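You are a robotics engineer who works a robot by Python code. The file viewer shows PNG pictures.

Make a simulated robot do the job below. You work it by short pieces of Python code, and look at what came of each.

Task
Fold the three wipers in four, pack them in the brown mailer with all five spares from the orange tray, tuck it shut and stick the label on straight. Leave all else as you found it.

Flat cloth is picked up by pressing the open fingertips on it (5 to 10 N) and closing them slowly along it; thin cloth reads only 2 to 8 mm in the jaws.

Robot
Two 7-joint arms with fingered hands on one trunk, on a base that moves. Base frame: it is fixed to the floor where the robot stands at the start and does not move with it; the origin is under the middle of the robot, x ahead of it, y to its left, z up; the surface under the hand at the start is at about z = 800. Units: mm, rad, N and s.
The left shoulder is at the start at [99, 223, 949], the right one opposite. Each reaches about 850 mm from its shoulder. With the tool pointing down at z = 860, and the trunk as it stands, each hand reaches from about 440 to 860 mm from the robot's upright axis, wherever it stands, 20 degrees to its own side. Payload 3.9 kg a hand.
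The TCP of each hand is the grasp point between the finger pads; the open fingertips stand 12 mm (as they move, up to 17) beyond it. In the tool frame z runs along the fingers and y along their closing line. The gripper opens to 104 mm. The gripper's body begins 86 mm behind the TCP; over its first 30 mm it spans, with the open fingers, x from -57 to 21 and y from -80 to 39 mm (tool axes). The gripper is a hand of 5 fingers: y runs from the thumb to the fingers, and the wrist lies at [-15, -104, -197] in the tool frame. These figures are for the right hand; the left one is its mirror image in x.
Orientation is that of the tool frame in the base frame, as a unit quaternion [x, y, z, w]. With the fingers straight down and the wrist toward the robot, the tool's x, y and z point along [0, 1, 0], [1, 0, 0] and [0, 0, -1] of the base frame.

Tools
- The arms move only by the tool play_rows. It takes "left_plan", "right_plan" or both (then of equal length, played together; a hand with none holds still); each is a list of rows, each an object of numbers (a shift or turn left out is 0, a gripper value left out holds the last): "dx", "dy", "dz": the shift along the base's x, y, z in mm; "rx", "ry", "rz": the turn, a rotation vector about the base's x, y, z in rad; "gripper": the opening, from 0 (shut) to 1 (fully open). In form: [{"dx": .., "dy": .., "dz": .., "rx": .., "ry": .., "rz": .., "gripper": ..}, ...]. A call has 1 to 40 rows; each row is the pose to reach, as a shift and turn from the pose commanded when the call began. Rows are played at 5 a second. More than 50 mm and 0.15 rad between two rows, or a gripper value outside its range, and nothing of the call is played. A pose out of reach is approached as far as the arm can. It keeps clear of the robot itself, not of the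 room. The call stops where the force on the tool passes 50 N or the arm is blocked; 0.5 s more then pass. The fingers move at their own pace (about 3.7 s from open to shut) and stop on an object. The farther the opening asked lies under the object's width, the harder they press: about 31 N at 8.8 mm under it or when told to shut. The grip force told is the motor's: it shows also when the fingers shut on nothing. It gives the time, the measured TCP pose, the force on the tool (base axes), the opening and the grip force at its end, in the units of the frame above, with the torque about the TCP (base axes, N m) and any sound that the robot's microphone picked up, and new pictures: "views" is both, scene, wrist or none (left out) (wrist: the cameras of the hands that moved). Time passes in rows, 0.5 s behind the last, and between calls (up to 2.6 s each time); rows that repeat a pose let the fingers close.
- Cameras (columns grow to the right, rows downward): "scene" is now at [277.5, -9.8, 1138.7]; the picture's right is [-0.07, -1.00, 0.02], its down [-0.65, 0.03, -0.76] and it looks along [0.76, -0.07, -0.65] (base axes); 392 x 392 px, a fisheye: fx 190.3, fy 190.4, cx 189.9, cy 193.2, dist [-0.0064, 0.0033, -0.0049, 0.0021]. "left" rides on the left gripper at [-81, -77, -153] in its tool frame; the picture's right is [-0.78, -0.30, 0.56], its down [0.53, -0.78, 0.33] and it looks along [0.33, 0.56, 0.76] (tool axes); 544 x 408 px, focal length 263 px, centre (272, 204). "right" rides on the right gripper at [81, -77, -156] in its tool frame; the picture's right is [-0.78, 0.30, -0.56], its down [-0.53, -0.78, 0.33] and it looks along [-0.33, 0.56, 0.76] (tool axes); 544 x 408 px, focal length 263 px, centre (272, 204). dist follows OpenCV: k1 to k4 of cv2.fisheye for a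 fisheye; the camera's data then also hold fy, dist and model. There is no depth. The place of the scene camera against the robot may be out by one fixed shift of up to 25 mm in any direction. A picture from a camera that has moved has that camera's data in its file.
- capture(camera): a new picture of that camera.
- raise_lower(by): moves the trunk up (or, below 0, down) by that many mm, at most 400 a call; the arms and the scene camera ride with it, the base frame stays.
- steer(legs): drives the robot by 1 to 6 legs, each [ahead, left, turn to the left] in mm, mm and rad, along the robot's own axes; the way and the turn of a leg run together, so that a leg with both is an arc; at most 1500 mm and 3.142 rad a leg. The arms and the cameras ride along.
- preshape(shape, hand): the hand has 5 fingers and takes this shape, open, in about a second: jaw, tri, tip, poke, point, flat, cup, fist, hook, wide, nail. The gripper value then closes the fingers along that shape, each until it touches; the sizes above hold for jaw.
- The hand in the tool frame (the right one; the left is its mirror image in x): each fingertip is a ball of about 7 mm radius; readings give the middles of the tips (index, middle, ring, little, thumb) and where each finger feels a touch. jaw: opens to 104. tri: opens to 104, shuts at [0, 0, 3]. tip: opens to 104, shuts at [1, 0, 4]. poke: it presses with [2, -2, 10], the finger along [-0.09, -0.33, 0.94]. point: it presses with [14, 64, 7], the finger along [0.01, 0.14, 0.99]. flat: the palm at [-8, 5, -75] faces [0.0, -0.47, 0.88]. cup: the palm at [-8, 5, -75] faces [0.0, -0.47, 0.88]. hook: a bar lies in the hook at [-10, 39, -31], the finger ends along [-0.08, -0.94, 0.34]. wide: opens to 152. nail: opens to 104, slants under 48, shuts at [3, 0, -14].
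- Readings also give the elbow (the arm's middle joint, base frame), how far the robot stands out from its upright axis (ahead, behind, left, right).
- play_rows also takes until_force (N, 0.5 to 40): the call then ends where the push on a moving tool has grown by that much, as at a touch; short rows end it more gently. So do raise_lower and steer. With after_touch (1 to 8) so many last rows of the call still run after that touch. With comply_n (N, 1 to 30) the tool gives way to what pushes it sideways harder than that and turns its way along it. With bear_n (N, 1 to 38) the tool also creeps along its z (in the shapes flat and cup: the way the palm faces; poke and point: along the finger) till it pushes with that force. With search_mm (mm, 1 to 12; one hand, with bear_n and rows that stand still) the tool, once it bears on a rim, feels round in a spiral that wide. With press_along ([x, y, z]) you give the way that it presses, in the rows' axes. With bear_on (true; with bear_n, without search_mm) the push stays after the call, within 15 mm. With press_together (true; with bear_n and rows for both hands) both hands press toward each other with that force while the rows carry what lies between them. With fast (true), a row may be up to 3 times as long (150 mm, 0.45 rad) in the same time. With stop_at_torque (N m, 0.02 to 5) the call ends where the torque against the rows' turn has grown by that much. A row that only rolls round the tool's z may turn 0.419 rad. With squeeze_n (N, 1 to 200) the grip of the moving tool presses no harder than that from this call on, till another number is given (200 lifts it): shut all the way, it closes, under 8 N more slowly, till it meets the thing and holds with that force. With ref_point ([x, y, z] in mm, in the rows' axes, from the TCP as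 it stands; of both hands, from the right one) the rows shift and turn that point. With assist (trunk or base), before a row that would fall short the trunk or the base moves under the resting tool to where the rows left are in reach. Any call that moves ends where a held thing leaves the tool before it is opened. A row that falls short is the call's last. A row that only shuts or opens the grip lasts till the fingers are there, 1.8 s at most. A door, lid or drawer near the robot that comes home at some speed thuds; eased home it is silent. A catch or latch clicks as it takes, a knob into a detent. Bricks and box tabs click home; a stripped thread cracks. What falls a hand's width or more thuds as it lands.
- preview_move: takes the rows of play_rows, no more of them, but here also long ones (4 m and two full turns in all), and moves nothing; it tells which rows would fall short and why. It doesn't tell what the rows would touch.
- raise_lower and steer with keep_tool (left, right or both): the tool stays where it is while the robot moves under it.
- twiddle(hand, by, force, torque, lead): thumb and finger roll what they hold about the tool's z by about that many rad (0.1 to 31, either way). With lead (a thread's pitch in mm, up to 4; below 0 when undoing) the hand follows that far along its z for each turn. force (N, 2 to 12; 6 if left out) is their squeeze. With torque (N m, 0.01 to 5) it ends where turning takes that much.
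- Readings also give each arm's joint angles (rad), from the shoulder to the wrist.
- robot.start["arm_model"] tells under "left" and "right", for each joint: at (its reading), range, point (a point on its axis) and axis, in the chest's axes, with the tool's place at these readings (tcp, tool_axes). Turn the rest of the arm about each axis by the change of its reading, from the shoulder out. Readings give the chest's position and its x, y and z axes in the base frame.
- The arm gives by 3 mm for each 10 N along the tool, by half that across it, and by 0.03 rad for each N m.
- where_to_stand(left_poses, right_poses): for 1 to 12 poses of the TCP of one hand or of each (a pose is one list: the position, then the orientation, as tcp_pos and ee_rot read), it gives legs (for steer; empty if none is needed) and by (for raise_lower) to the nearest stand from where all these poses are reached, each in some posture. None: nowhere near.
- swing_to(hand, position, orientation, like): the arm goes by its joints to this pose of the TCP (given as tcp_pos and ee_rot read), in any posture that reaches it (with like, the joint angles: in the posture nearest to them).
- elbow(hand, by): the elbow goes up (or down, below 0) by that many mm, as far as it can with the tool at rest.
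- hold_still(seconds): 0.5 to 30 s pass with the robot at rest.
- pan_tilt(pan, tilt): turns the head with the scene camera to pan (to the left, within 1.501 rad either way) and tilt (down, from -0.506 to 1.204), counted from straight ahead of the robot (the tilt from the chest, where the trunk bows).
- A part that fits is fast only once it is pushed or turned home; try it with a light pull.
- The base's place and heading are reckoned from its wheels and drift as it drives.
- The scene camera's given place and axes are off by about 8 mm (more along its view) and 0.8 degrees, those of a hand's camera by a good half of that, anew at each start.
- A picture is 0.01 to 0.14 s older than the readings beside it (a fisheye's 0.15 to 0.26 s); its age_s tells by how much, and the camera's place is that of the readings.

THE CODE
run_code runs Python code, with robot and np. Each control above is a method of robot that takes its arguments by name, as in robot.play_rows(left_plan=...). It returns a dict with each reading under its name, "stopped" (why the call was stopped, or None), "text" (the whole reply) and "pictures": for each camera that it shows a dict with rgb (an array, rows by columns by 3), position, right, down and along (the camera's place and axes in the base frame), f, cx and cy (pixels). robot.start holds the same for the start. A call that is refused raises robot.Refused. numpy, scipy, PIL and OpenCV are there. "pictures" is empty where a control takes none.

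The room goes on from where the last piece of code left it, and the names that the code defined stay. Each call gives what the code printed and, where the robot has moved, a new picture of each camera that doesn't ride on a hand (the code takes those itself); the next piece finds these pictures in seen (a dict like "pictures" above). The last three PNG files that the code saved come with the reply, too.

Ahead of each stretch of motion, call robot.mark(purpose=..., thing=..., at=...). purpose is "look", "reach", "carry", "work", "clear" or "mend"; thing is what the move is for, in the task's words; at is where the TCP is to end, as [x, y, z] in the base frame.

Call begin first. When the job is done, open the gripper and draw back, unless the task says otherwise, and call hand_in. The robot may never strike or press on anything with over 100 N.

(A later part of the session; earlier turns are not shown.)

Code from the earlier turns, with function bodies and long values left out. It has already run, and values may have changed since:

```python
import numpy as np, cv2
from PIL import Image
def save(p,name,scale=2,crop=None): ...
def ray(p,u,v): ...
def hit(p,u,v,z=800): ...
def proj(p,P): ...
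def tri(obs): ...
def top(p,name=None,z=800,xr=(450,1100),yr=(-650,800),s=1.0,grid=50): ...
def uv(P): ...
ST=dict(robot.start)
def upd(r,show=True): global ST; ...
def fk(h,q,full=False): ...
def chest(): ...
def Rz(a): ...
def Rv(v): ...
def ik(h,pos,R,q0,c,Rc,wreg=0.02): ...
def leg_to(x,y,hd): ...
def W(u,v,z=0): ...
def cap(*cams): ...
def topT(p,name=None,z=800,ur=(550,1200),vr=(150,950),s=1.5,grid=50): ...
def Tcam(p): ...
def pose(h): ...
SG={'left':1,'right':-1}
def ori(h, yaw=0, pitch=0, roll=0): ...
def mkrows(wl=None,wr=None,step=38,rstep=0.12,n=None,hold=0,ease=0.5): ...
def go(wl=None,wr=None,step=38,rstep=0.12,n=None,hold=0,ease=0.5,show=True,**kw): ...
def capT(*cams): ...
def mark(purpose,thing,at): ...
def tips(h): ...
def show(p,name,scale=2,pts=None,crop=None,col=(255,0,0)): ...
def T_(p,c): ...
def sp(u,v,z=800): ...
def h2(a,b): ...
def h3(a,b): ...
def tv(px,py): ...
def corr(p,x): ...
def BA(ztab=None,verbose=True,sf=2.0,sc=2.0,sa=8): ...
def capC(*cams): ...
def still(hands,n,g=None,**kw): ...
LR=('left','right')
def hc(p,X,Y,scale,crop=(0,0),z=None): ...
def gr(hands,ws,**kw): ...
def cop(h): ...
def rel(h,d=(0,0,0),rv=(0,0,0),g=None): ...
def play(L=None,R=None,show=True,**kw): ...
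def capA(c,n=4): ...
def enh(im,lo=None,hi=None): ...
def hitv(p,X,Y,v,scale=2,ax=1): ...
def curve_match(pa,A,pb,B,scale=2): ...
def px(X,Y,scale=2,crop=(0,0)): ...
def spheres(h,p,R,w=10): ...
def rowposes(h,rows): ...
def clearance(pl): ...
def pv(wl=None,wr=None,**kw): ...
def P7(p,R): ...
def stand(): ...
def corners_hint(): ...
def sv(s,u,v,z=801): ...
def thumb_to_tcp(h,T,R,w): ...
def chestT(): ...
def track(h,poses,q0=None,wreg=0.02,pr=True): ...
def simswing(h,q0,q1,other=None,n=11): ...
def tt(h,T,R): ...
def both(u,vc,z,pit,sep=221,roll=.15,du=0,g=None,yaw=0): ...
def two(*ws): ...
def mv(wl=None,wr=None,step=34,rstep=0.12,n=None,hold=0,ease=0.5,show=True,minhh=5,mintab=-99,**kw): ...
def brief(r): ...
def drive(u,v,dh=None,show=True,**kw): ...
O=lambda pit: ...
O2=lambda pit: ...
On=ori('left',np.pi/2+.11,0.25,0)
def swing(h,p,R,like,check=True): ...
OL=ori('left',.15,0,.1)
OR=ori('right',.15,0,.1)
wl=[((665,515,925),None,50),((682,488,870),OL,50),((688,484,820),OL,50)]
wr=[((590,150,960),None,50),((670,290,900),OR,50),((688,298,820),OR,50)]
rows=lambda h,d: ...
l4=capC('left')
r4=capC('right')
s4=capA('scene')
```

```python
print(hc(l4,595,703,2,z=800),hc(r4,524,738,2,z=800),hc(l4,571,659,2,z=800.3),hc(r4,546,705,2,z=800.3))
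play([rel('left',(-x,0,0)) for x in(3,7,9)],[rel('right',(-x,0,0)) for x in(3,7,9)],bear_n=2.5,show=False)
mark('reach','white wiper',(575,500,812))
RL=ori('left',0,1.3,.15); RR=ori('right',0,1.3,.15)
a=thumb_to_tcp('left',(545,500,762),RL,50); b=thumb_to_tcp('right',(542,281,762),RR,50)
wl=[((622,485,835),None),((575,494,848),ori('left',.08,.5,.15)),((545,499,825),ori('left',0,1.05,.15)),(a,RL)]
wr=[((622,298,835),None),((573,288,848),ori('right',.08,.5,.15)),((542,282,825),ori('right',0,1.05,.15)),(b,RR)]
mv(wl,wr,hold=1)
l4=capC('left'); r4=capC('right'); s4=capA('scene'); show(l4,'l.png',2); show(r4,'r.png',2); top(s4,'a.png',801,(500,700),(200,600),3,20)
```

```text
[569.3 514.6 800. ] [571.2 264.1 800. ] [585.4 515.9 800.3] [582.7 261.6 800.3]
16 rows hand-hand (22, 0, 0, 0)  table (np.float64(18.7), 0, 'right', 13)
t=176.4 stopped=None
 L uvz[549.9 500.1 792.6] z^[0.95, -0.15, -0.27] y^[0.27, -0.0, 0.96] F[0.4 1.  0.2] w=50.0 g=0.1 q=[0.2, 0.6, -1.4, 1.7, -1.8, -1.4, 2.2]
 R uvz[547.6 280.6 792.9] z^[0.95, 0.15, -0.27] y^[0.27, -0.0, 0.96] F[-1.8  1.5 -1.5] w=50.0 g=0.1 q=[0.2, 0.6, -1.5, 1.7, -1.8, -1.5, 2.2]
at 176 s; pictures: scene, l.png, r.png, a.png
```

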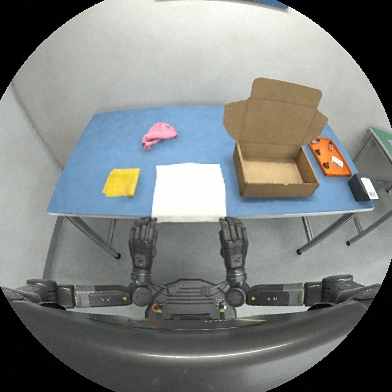

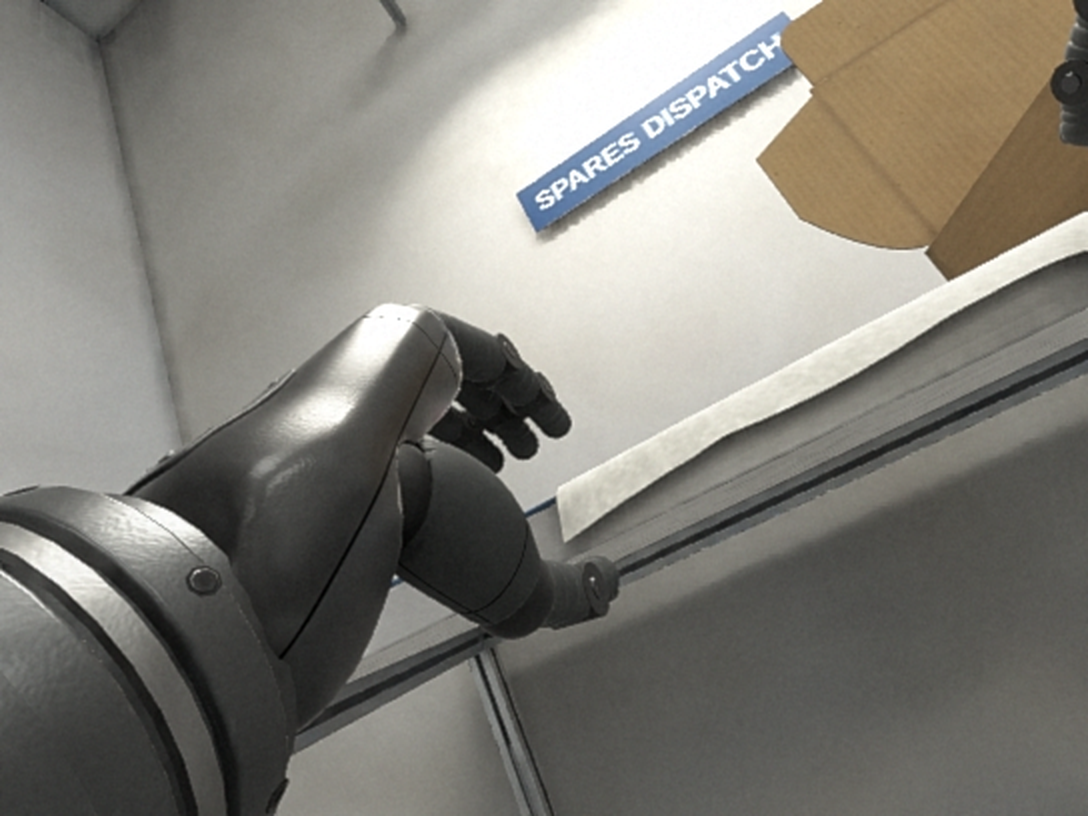

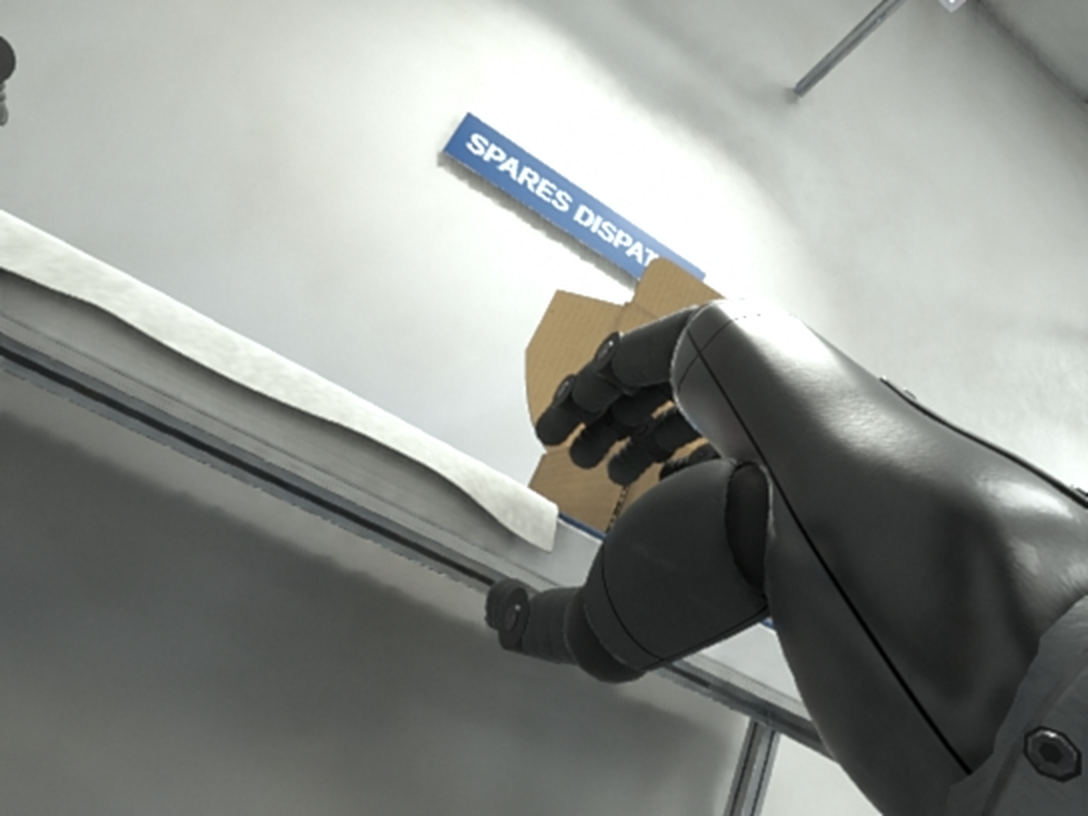

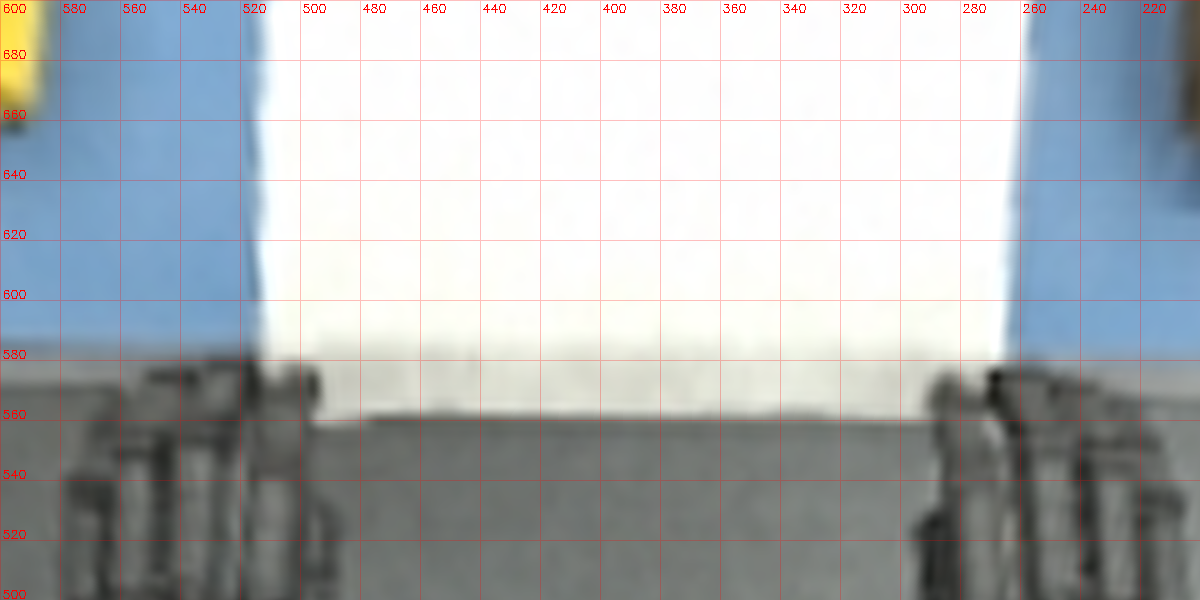

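```python
print(hitv(l4,566,543,515),hitv(r4,549,552,264))
def scoop2(vl,vr,fl,fr):
    path=lambda h,v,f,R:[(tt(h,T,R),R) for T in[(f-20,v,762),(f-10.5,v,766),(f-11,v,778),(f-13.5,v,790)]]
    mv(path('left',vl,fl,RL),path('right',vr,fr,RR),step=10,show=False)
    rows=lambda h:[rel(h,(-0.2*i,0,-1.1*i),g=0) for i in range(1,11)]
    return play(rows('left'),rows('right'))
scoop2(498,281,585.4,582.7)
print(ST['left_fingertips'],ST['right_fingertips'])
l5,r5=capC('left','right'); Image.fromarray(np.hstack([show(l5,None,5,None,(220,170,400,330)),show(r5,None,5,None,(170,170,350,330))])).save('a.png')
```

```text
[568.8 515.  778.9] [569.7 264.  781.1]
t=180.6 stopped=None
 L uvz[576.  498.6 810.8] z^[0.95, -0.15, -0.27] y^[0.27, 0.0, 0.96] F[-0.1  1.2  0.5] w=0.0 g=31.8 q=[0.3, 0.7, -1.4, 1.7, -1.8, -1.4, 2.2]
 R uvz[573.1 281.  812.1] z^[0.95, 0.15, -0.26] y^[0.26, -0.0, 0.96] F[-3.4 -1.9 -0.3] w=0.0 g=30.5 q=[0.3, 0.7, -1.4, 1.7, -1.7, -1.4, 2.2]
[[-5.8, 4.6, 5.2], [11.4, 1.5, 4.4], [27.9, -0.1, 1.2], [42.3, 1.8, -11.5], [0.5, -6.2, 4.8]] [[6.8, 4.2, 4.5], [-12.3, 0.9, 3.6], [-27.5, -0.2, 0.1], [-43.1, 1.7, -12.2], [-0.6, -2.8, 3.6]]
at 181 s; pictures: scene, a.png
```

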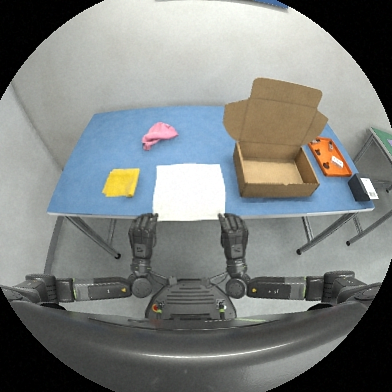

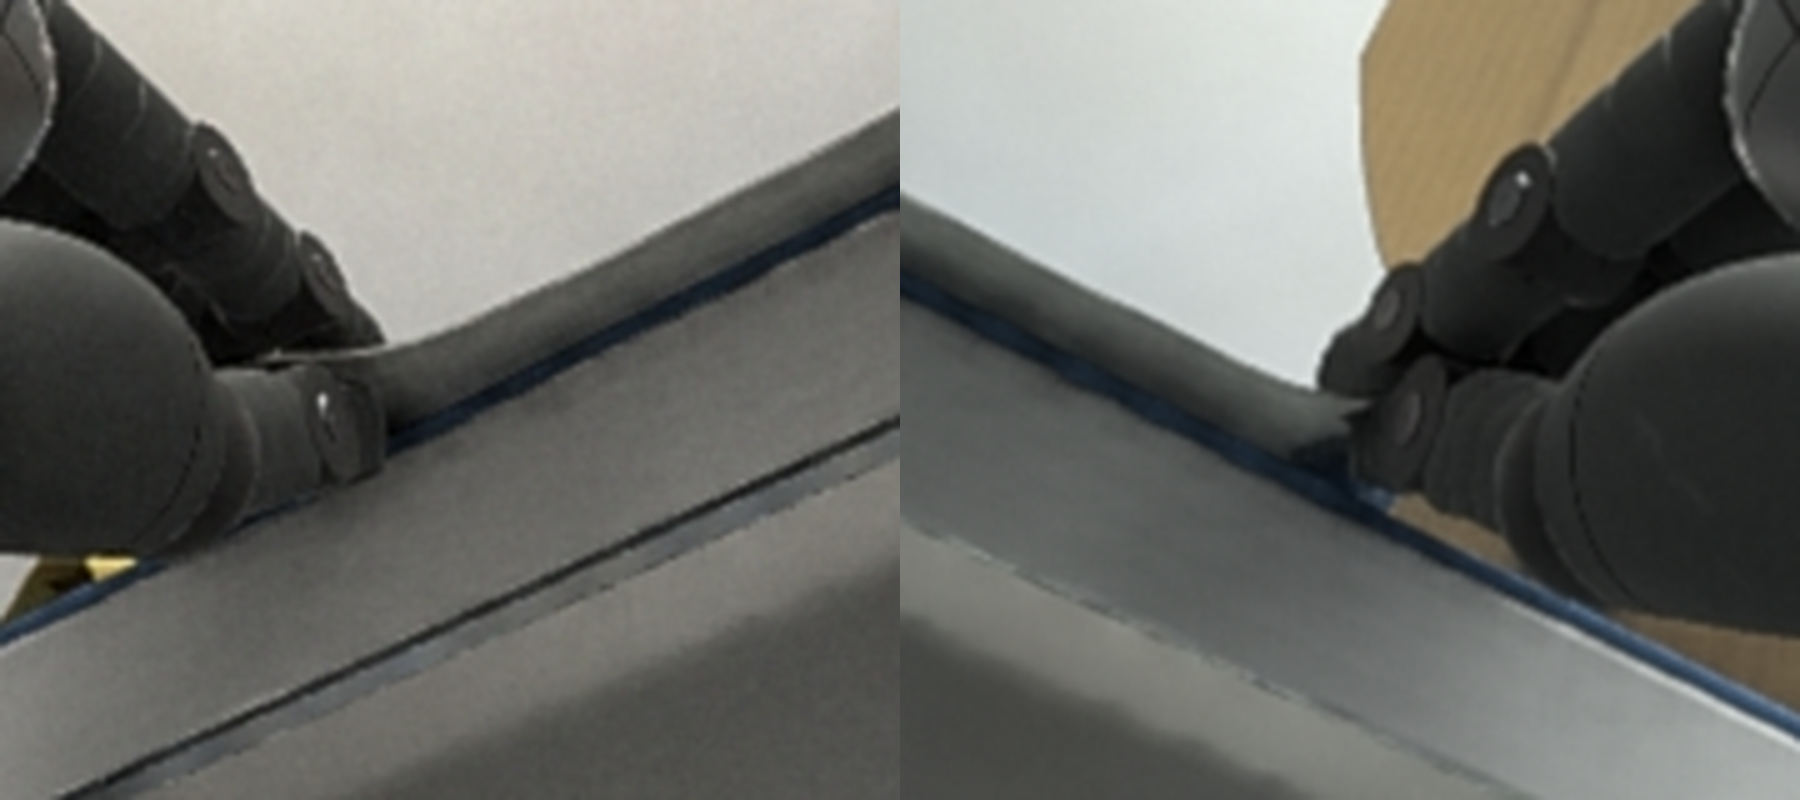

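```python
mark('carry','white wiper',(640,985,1085))
mv(*two(both(592,390,860,1.05,216),both(632,392,950,.55,216),both(655,410,1040,.2,216),both(655,440,1088,.1,216)),step=32)
drive(205,815,dh=0,show=False)
l4,r4,s4=capC('left','right','scene'); show(l4,'l.png',2); show(r4,'r.png',2); show(s4,'a.png',6,None,(70,70,260,240))
print(pose('left')[0],pose('right')[0])
```

```text
13 rows hand-hand (42, 12, 0, 0)  table (np.float64(6.6), 0, 'left', 16)
t=184.2 stopped=None
 L uvz[ 657.2  549.3 1087.1] z^[0.1, -0.15, -0.98] y^[0.99, -0.0, 0.1] F[-0.2 -2.2 -0.2] w=0.0 g=31.6 q=[1.2, 0.8, -0.7, 2.2, 1.0, -1.8, 1.1]
 R uvz[ 656.2  333.4 1087.6] z^[0.1, 0.15, -0.98] y^[1.0, 0.01, 0.1] F[ 1.2  2.3 -0.1] w=0.0 g=30.9 q=[1.3, 0.5, -0.9, 2.1, 0.8, -1.9, 1.3]
stand (array([205., 816.,   0.]), 0.006000000000000005)
[ 656.5  974.9 1087.1] [ 656.5  759.2 1086.8]
at 188 s; pictures: scene, l.png, r.png, a.png
```

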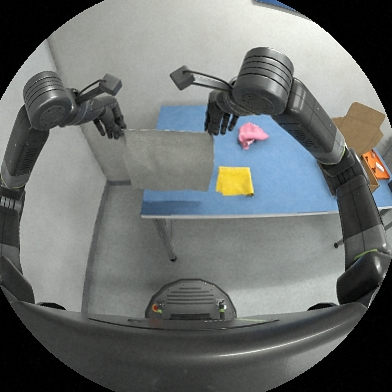

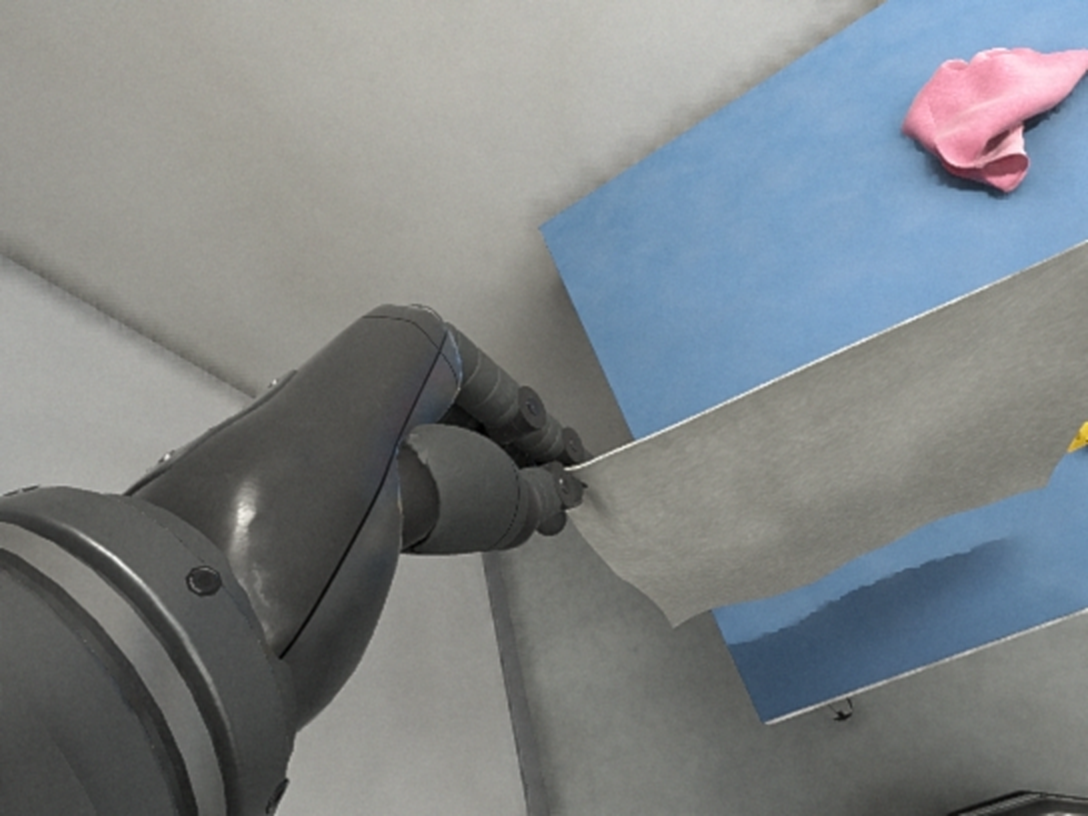

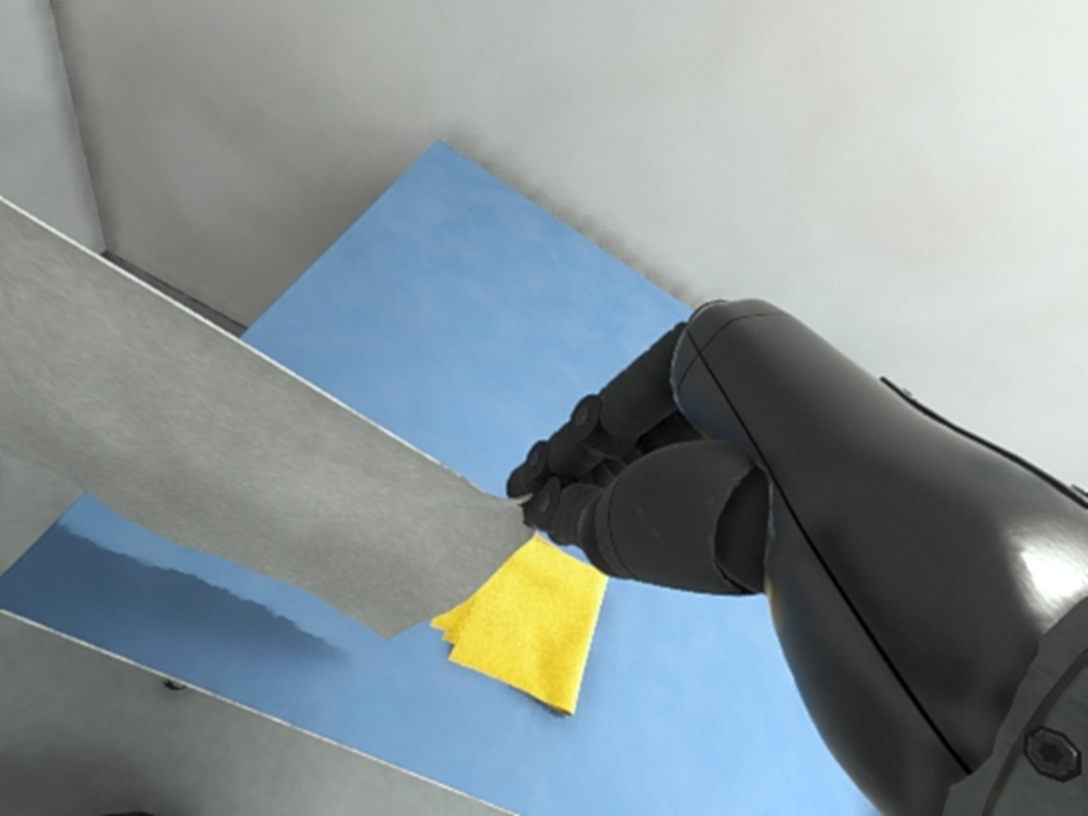

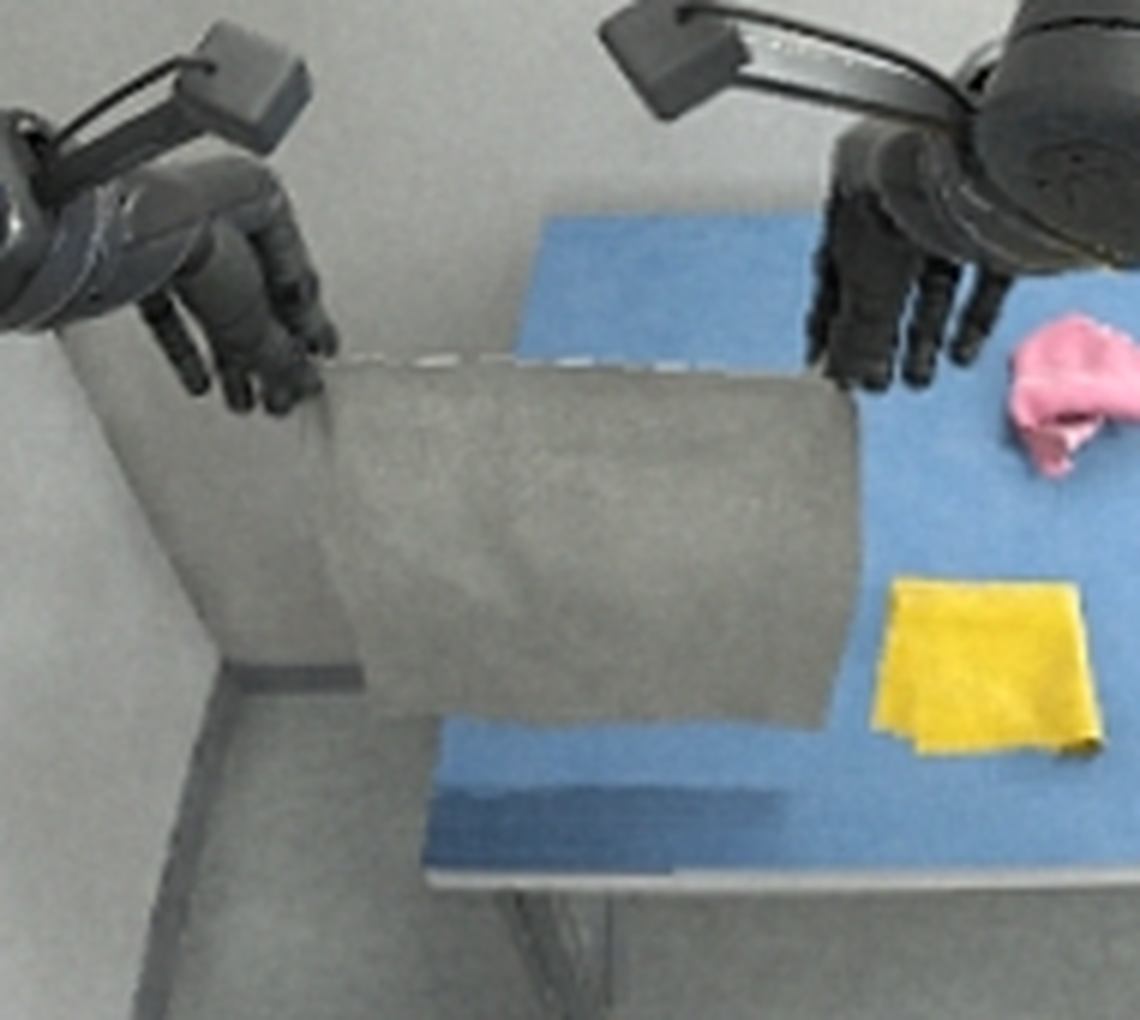

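```python
e1=hc(l4,766,723,2,z=800.3); e2=hc(l4,538,228,2,z=800.3); print(e1,e2)
print('BL',tri([(l4,*px(674,627)),(s4,*px(372,718,6,(70,70)))]),'BR',tri([(r4,*px(386,639)),(s4,*px(823,728,6,(70,70))),(l4,*px(1046,489))]))
vc=e1[1]-2+10-107
mark('work','white wiper',(815,vc+107,900))
mv(*two(both(630,vc,1052,.08,214),both(640,vc,1026,.08,214),both(705,vc,1006,.1,214),both(770,vc,955,.1,214),both(822,vc,895,.15,214)),step=22,hold=1)
s4=capA('scene'); top(s4,'a.png',802,(560,900),(680,1080),3,20)
```

```text
[589.  979.  800.3] [1271.4  978.6  800.3]
BL (array([ 658. , 1006.2,  849.9]), [1.6311765730401773, 1.628716176321114]) BR (array([646.6, 757.7, 852.4]), [0.35511054651098933, 0.5530540575301421, 0.4084695690017465])
17 rows hand-hand (40, 16, 0, 0)  table (np.float64(81.8), 15, 'right', 16)
t=192.3 stopped=None
 L uvz[820.2 987.5 896.3] z^[0.15, -0.15, -0.98] y^[0.99, -0.0, 0.15] F[ 0.1  0.1 -0.3] w=0.0 g=31.1 q=[1.0, 0.6, -0.9, 1.6, 0.6, -1.1, 0.8]
 R uvz[820.4 774.2 896.3] z^[0.14, 0.15, -0.98] y^[0.99, 0.0, 0.14] F[ 0.6  0.5 -0.2] w=0.0 g=30.8 q=[1.2, 0.4, -1.3, 1.5, 0.5, -1.1, 1.2]
at 192 s; pictures: scene, a.png
```

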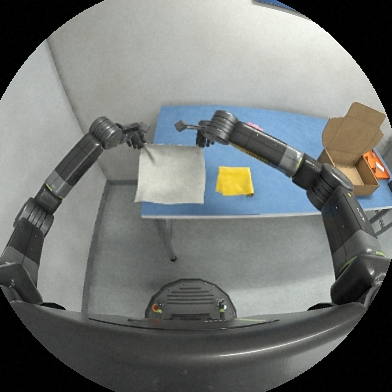

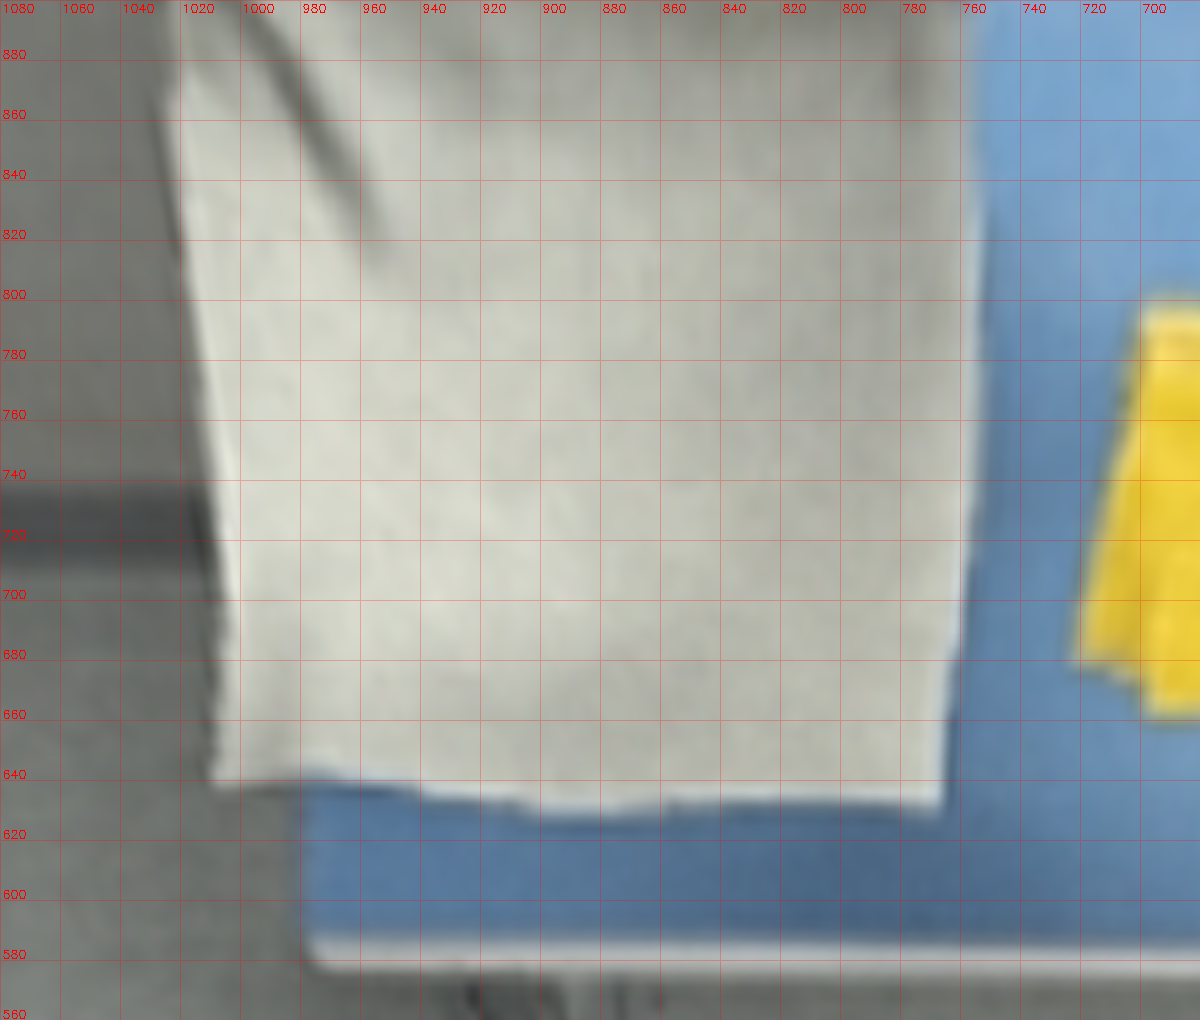

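```python
mark('work','white wiper',(660,997,826))
mv(*two(both(770,884,915,.3,214,du=5),both(710,887,892,.5,214,du=9),both(673,889,855,.65,214,du=10),both(655,889,826,.7,214,du=10)),step=20,hold=1)
l4,r4=capC('left','right'); s4=capA('scene'); show(l4,'l.png',2); show(r4,'r.png',2); top(s4,'a.png',806,(580,860),(700,1100),3,20)
```

```text
13 rows hand-hand (39, 0, 0, 0)  table (np.float64(10.0), 11, 'right', 16)
t=196.2 stopped=None
 L uvz[660.1 996.3 825.5] z^[0.63, -0.15, -0.76] y^[0.77, -0.0, 0.64] F[ 0.1 -0.6  0. ] w=0.0 g=31.1 q=[0.1, 0.8, -0.8, 2.1, -0.7, -0.8, 1.5]
 R uvz[650.5 781.8 825.8] z^[0.64, 0.15, -0.76] y^[0.76, -0.0, 0.64] F[ 0.4  2.1 -0.5] w=0.0 g=30.6 q=[0.7, 0.6, -1.6, 2.0, -0.7, -1.4, 1.8]
at 196 s; pictures: scene, l.png, r.png, a.png
```

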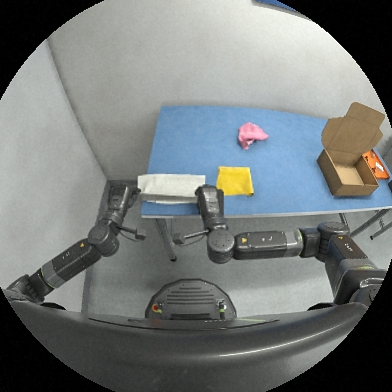

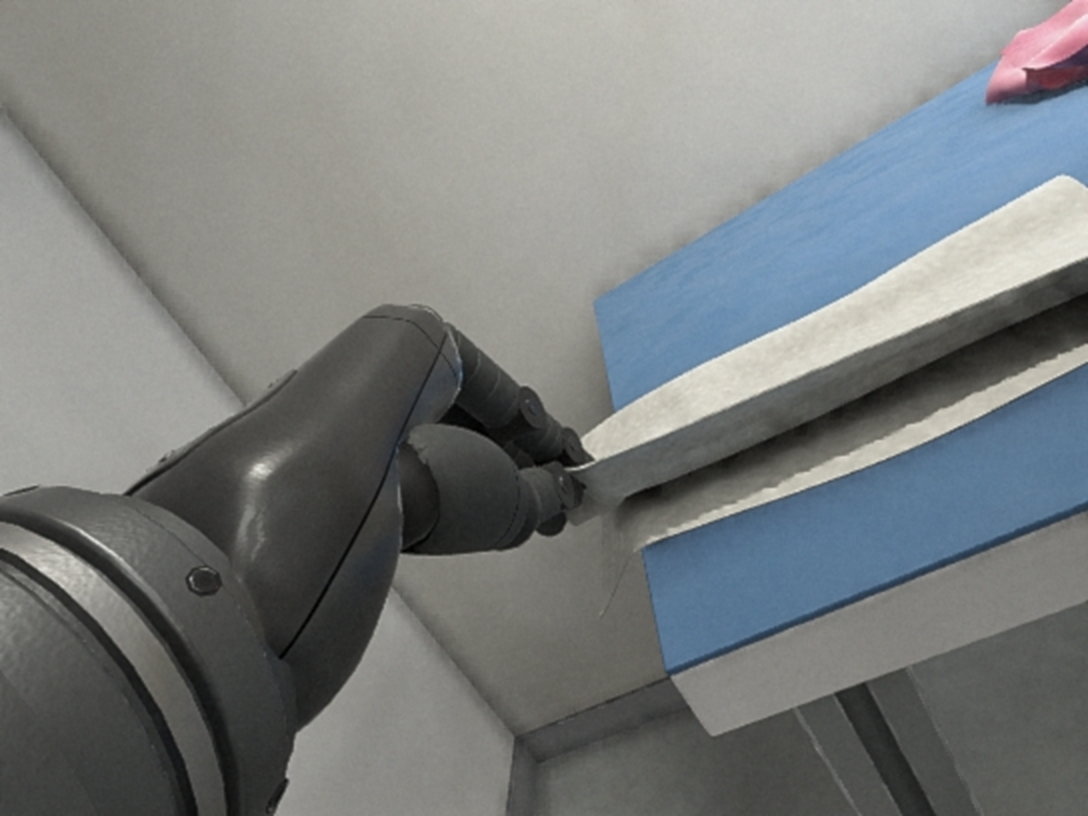

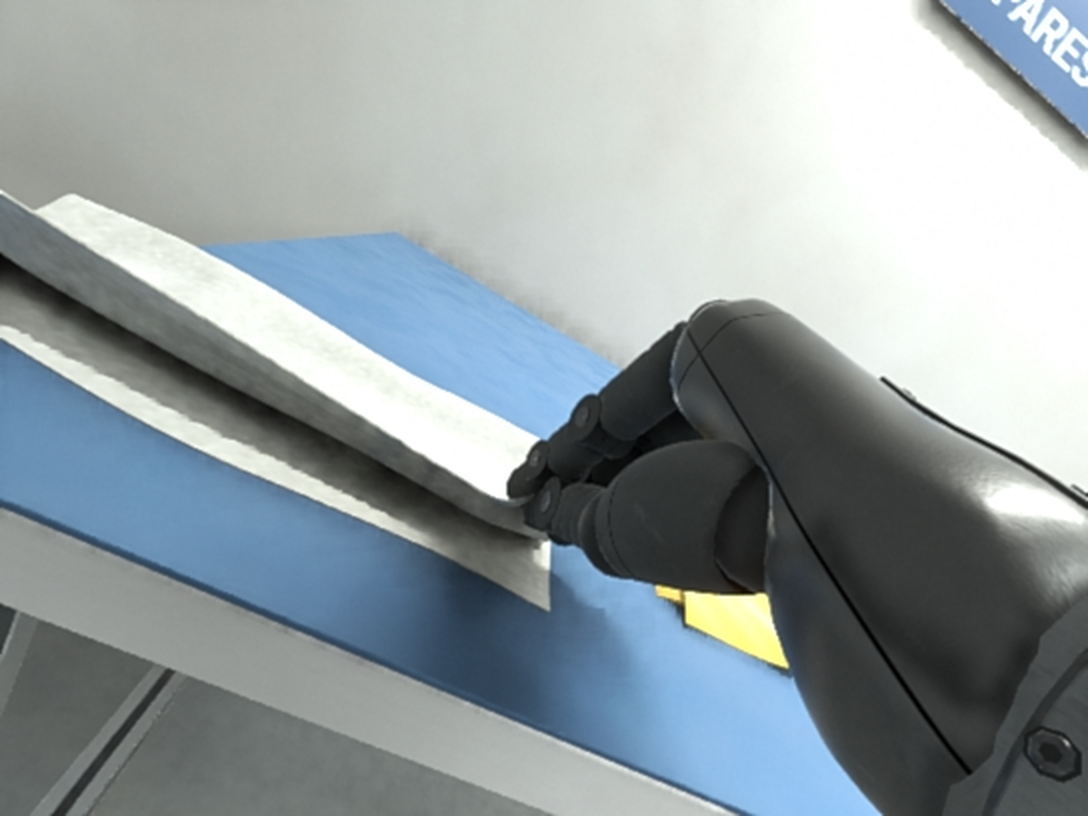

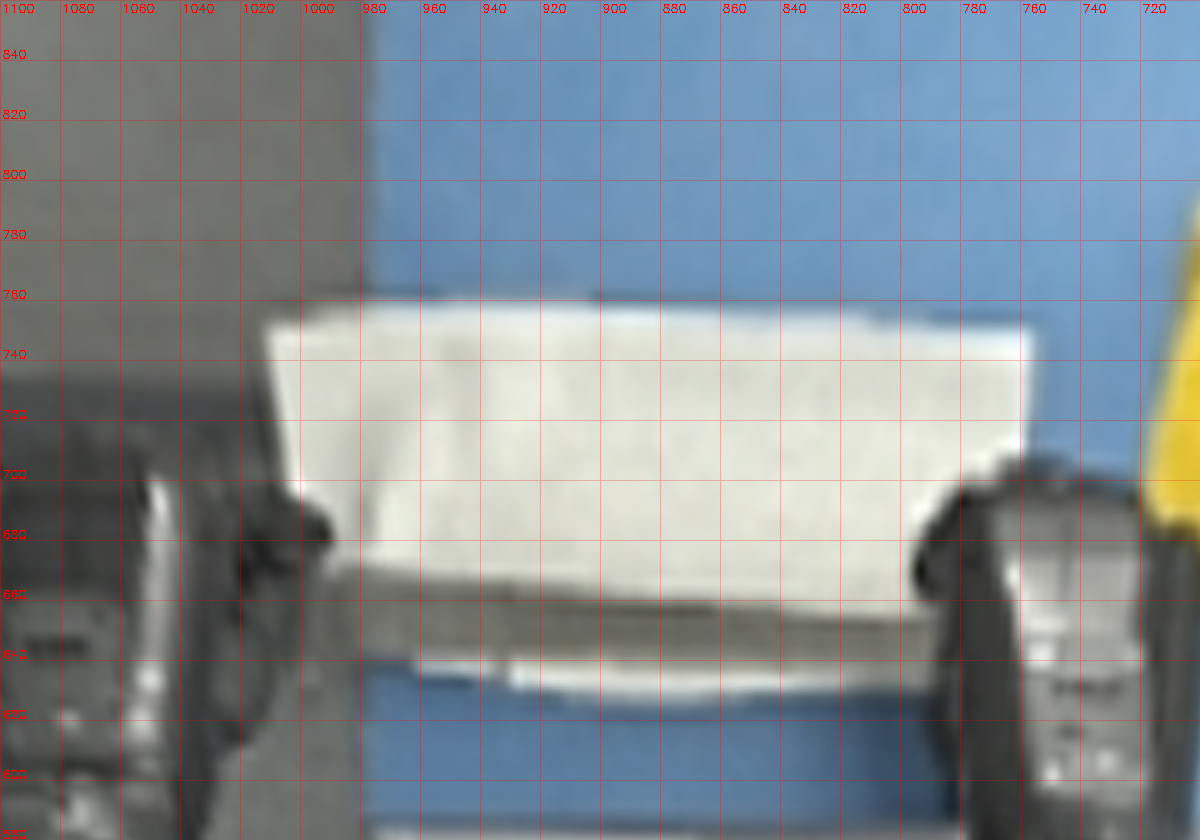

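```python
mark('clear','white wiper',(605,1010,850))
rows=lambda h,d:[rel(h,(-d,0,-1)),rel(h,(-d,0,-1),g=20)]+[rel(h,(-d-x,SG[h]*x*.35,z),g=20) for x,z in((6,0),(18,2),(34,10),(48,28))]
play(rows('left',5),rows('right',2),show=False)
l4,r4=capC('left','right'); s4=capA('scene'); show(l4,'l.png',2); show(r4,'r.png',2); top(s4,'a.png',803,(580,860),(700,1100),3,20)
```

```text
at 199 s; pictures: scene, l.png, r.png, a.png
```

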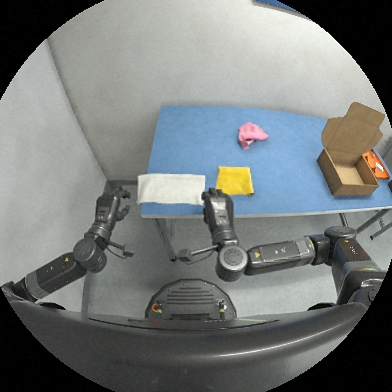

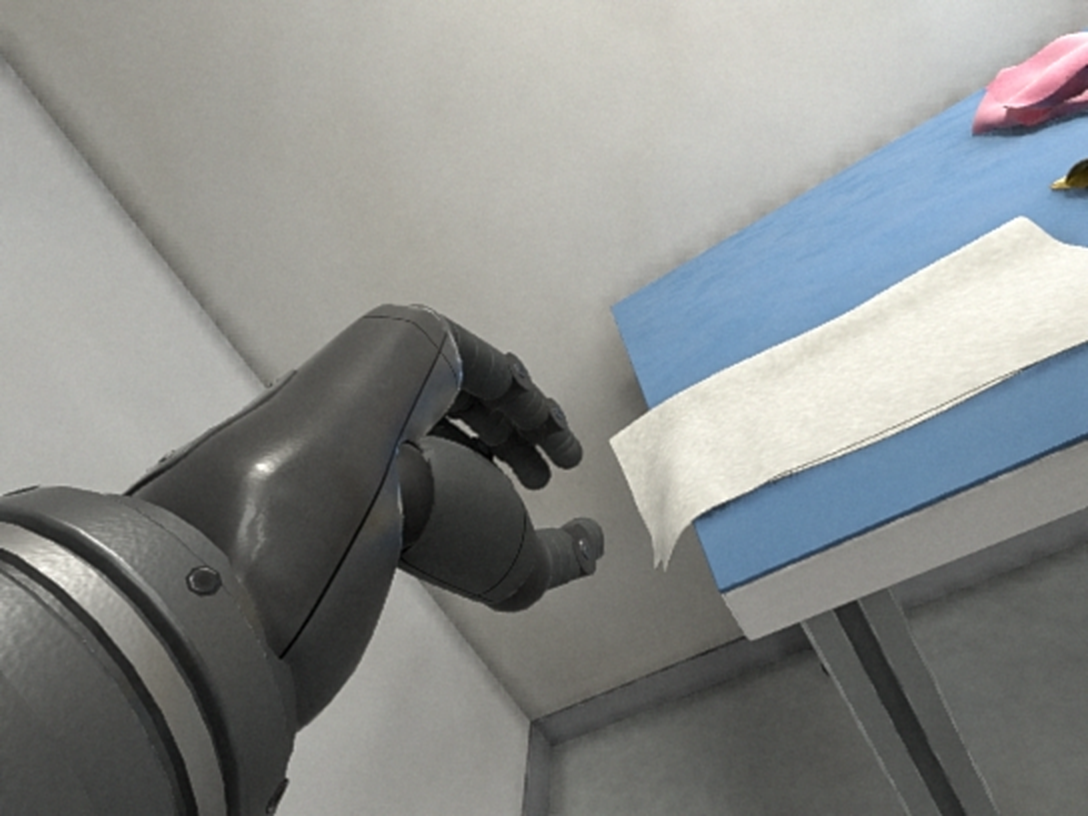

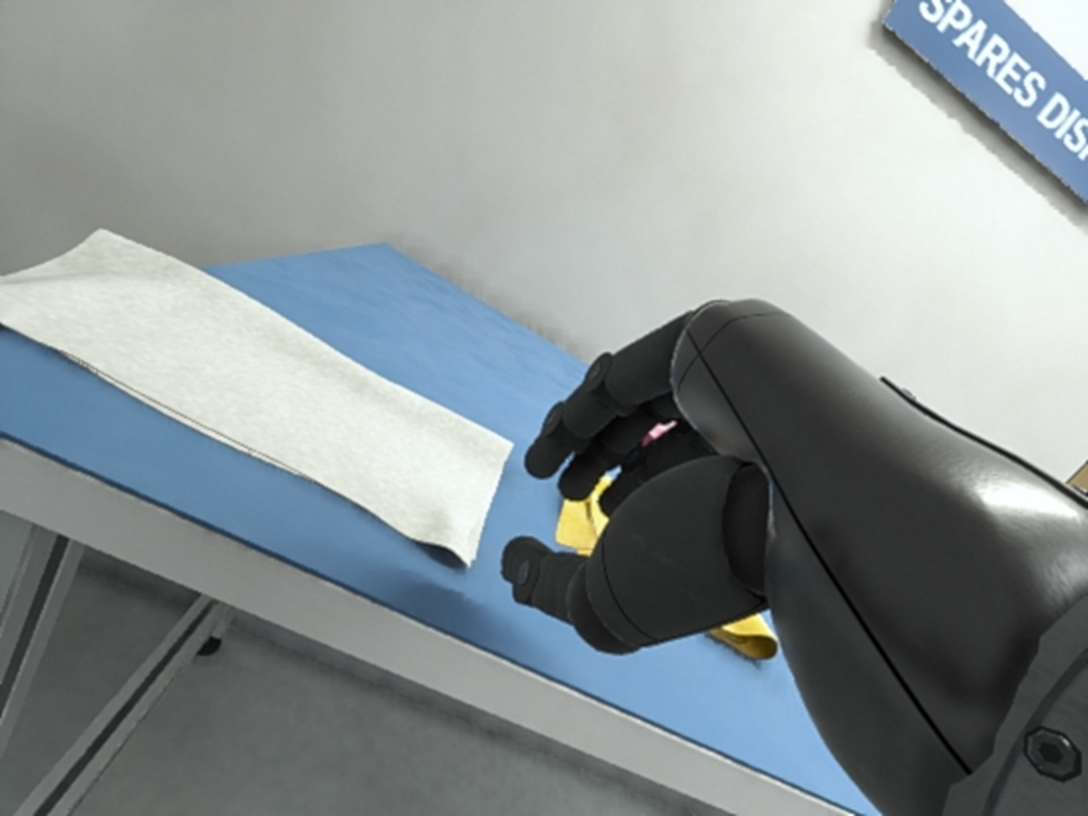

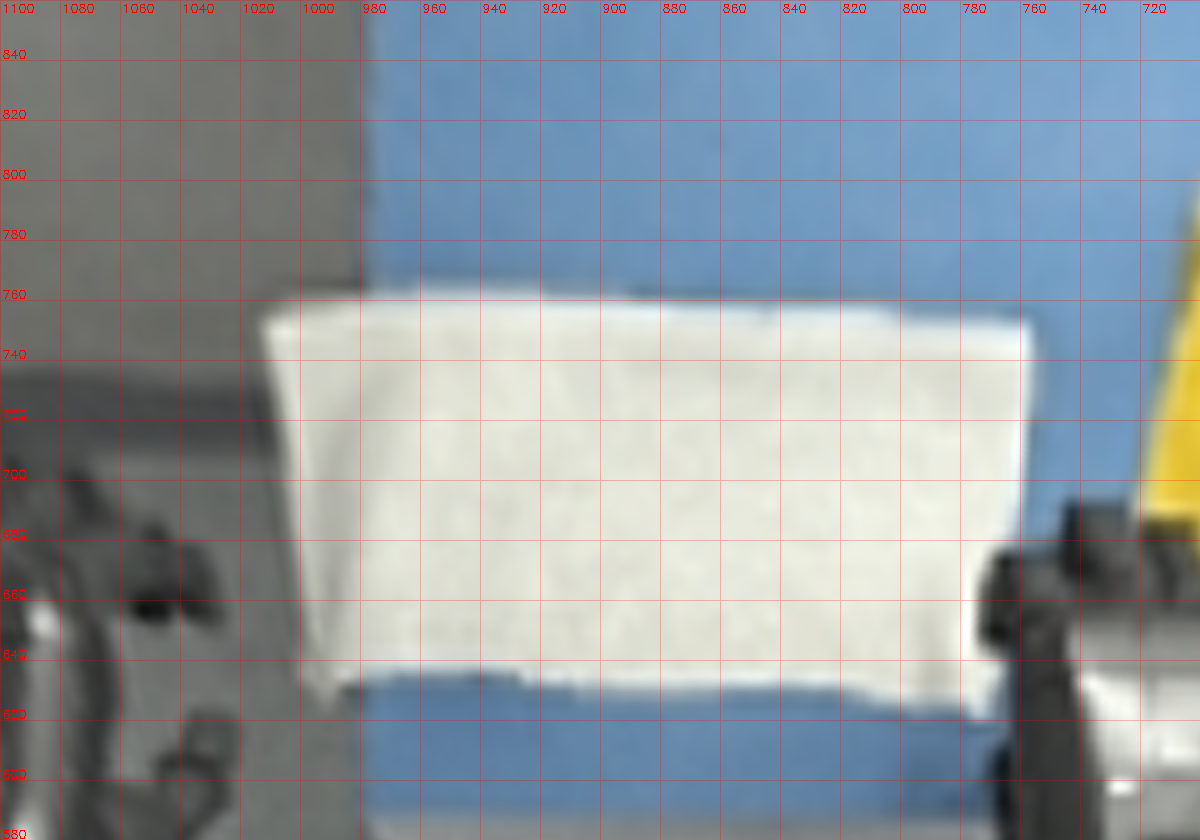

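```python
mark('reach','white wiper',(698,985,812))
drive(262,822,show=False)
RE=ori('left',np.pi/2,1.2,-.2)
pE=thumb_to_tcp('left',(694,1030,760),RE,50)
wl=[((675,1062,848),ori('left',.7,.85,0),50),(pE,RE,50)]
wr=[((660,690,900),ori('right',0,.4,.15),20),((670,560,950),ori('right',0,.1,.1),20)]
mv(wl,wr,hold=1)
l4=capC('left'); s4=capA('scene'); show(l4,'l.png',2,tips('left')); top(s4,'a.png',802,(580,860),(700,1100),3,20)
```

```text
stand (array([261.9, 823. ,   0. ]), 0.0040000000000000036)
14 rows hand-hand (103, 0, 0, 0)  table (np.float64(37.4), 0, 'right', 16)
t=204.9 stopped=None
 L uvz[ 694.3 1020.   790.9] z^[0.2, -0.91, -0.36] y^[-0.0, -0.37, 0.93] F[-0.   0.1 -0.2] w=49.8 g=0.1 q=[0.4, 0.5, -0.4, 0.8, -0.6, 1.7, 1.0]
 R uvz[669.5 560.6 948.8] z^[0.1, 0.1, -0.99] y^[0.99, 0.0, 0.1] F[0.5 0.1 0.1] w=21.9 g=0.0 q=[1.2, 1.4, -1.3, 2.4, 0.8, -1.1, 1.2]
at 205 s; pictures: scene, l.png, a.png
```

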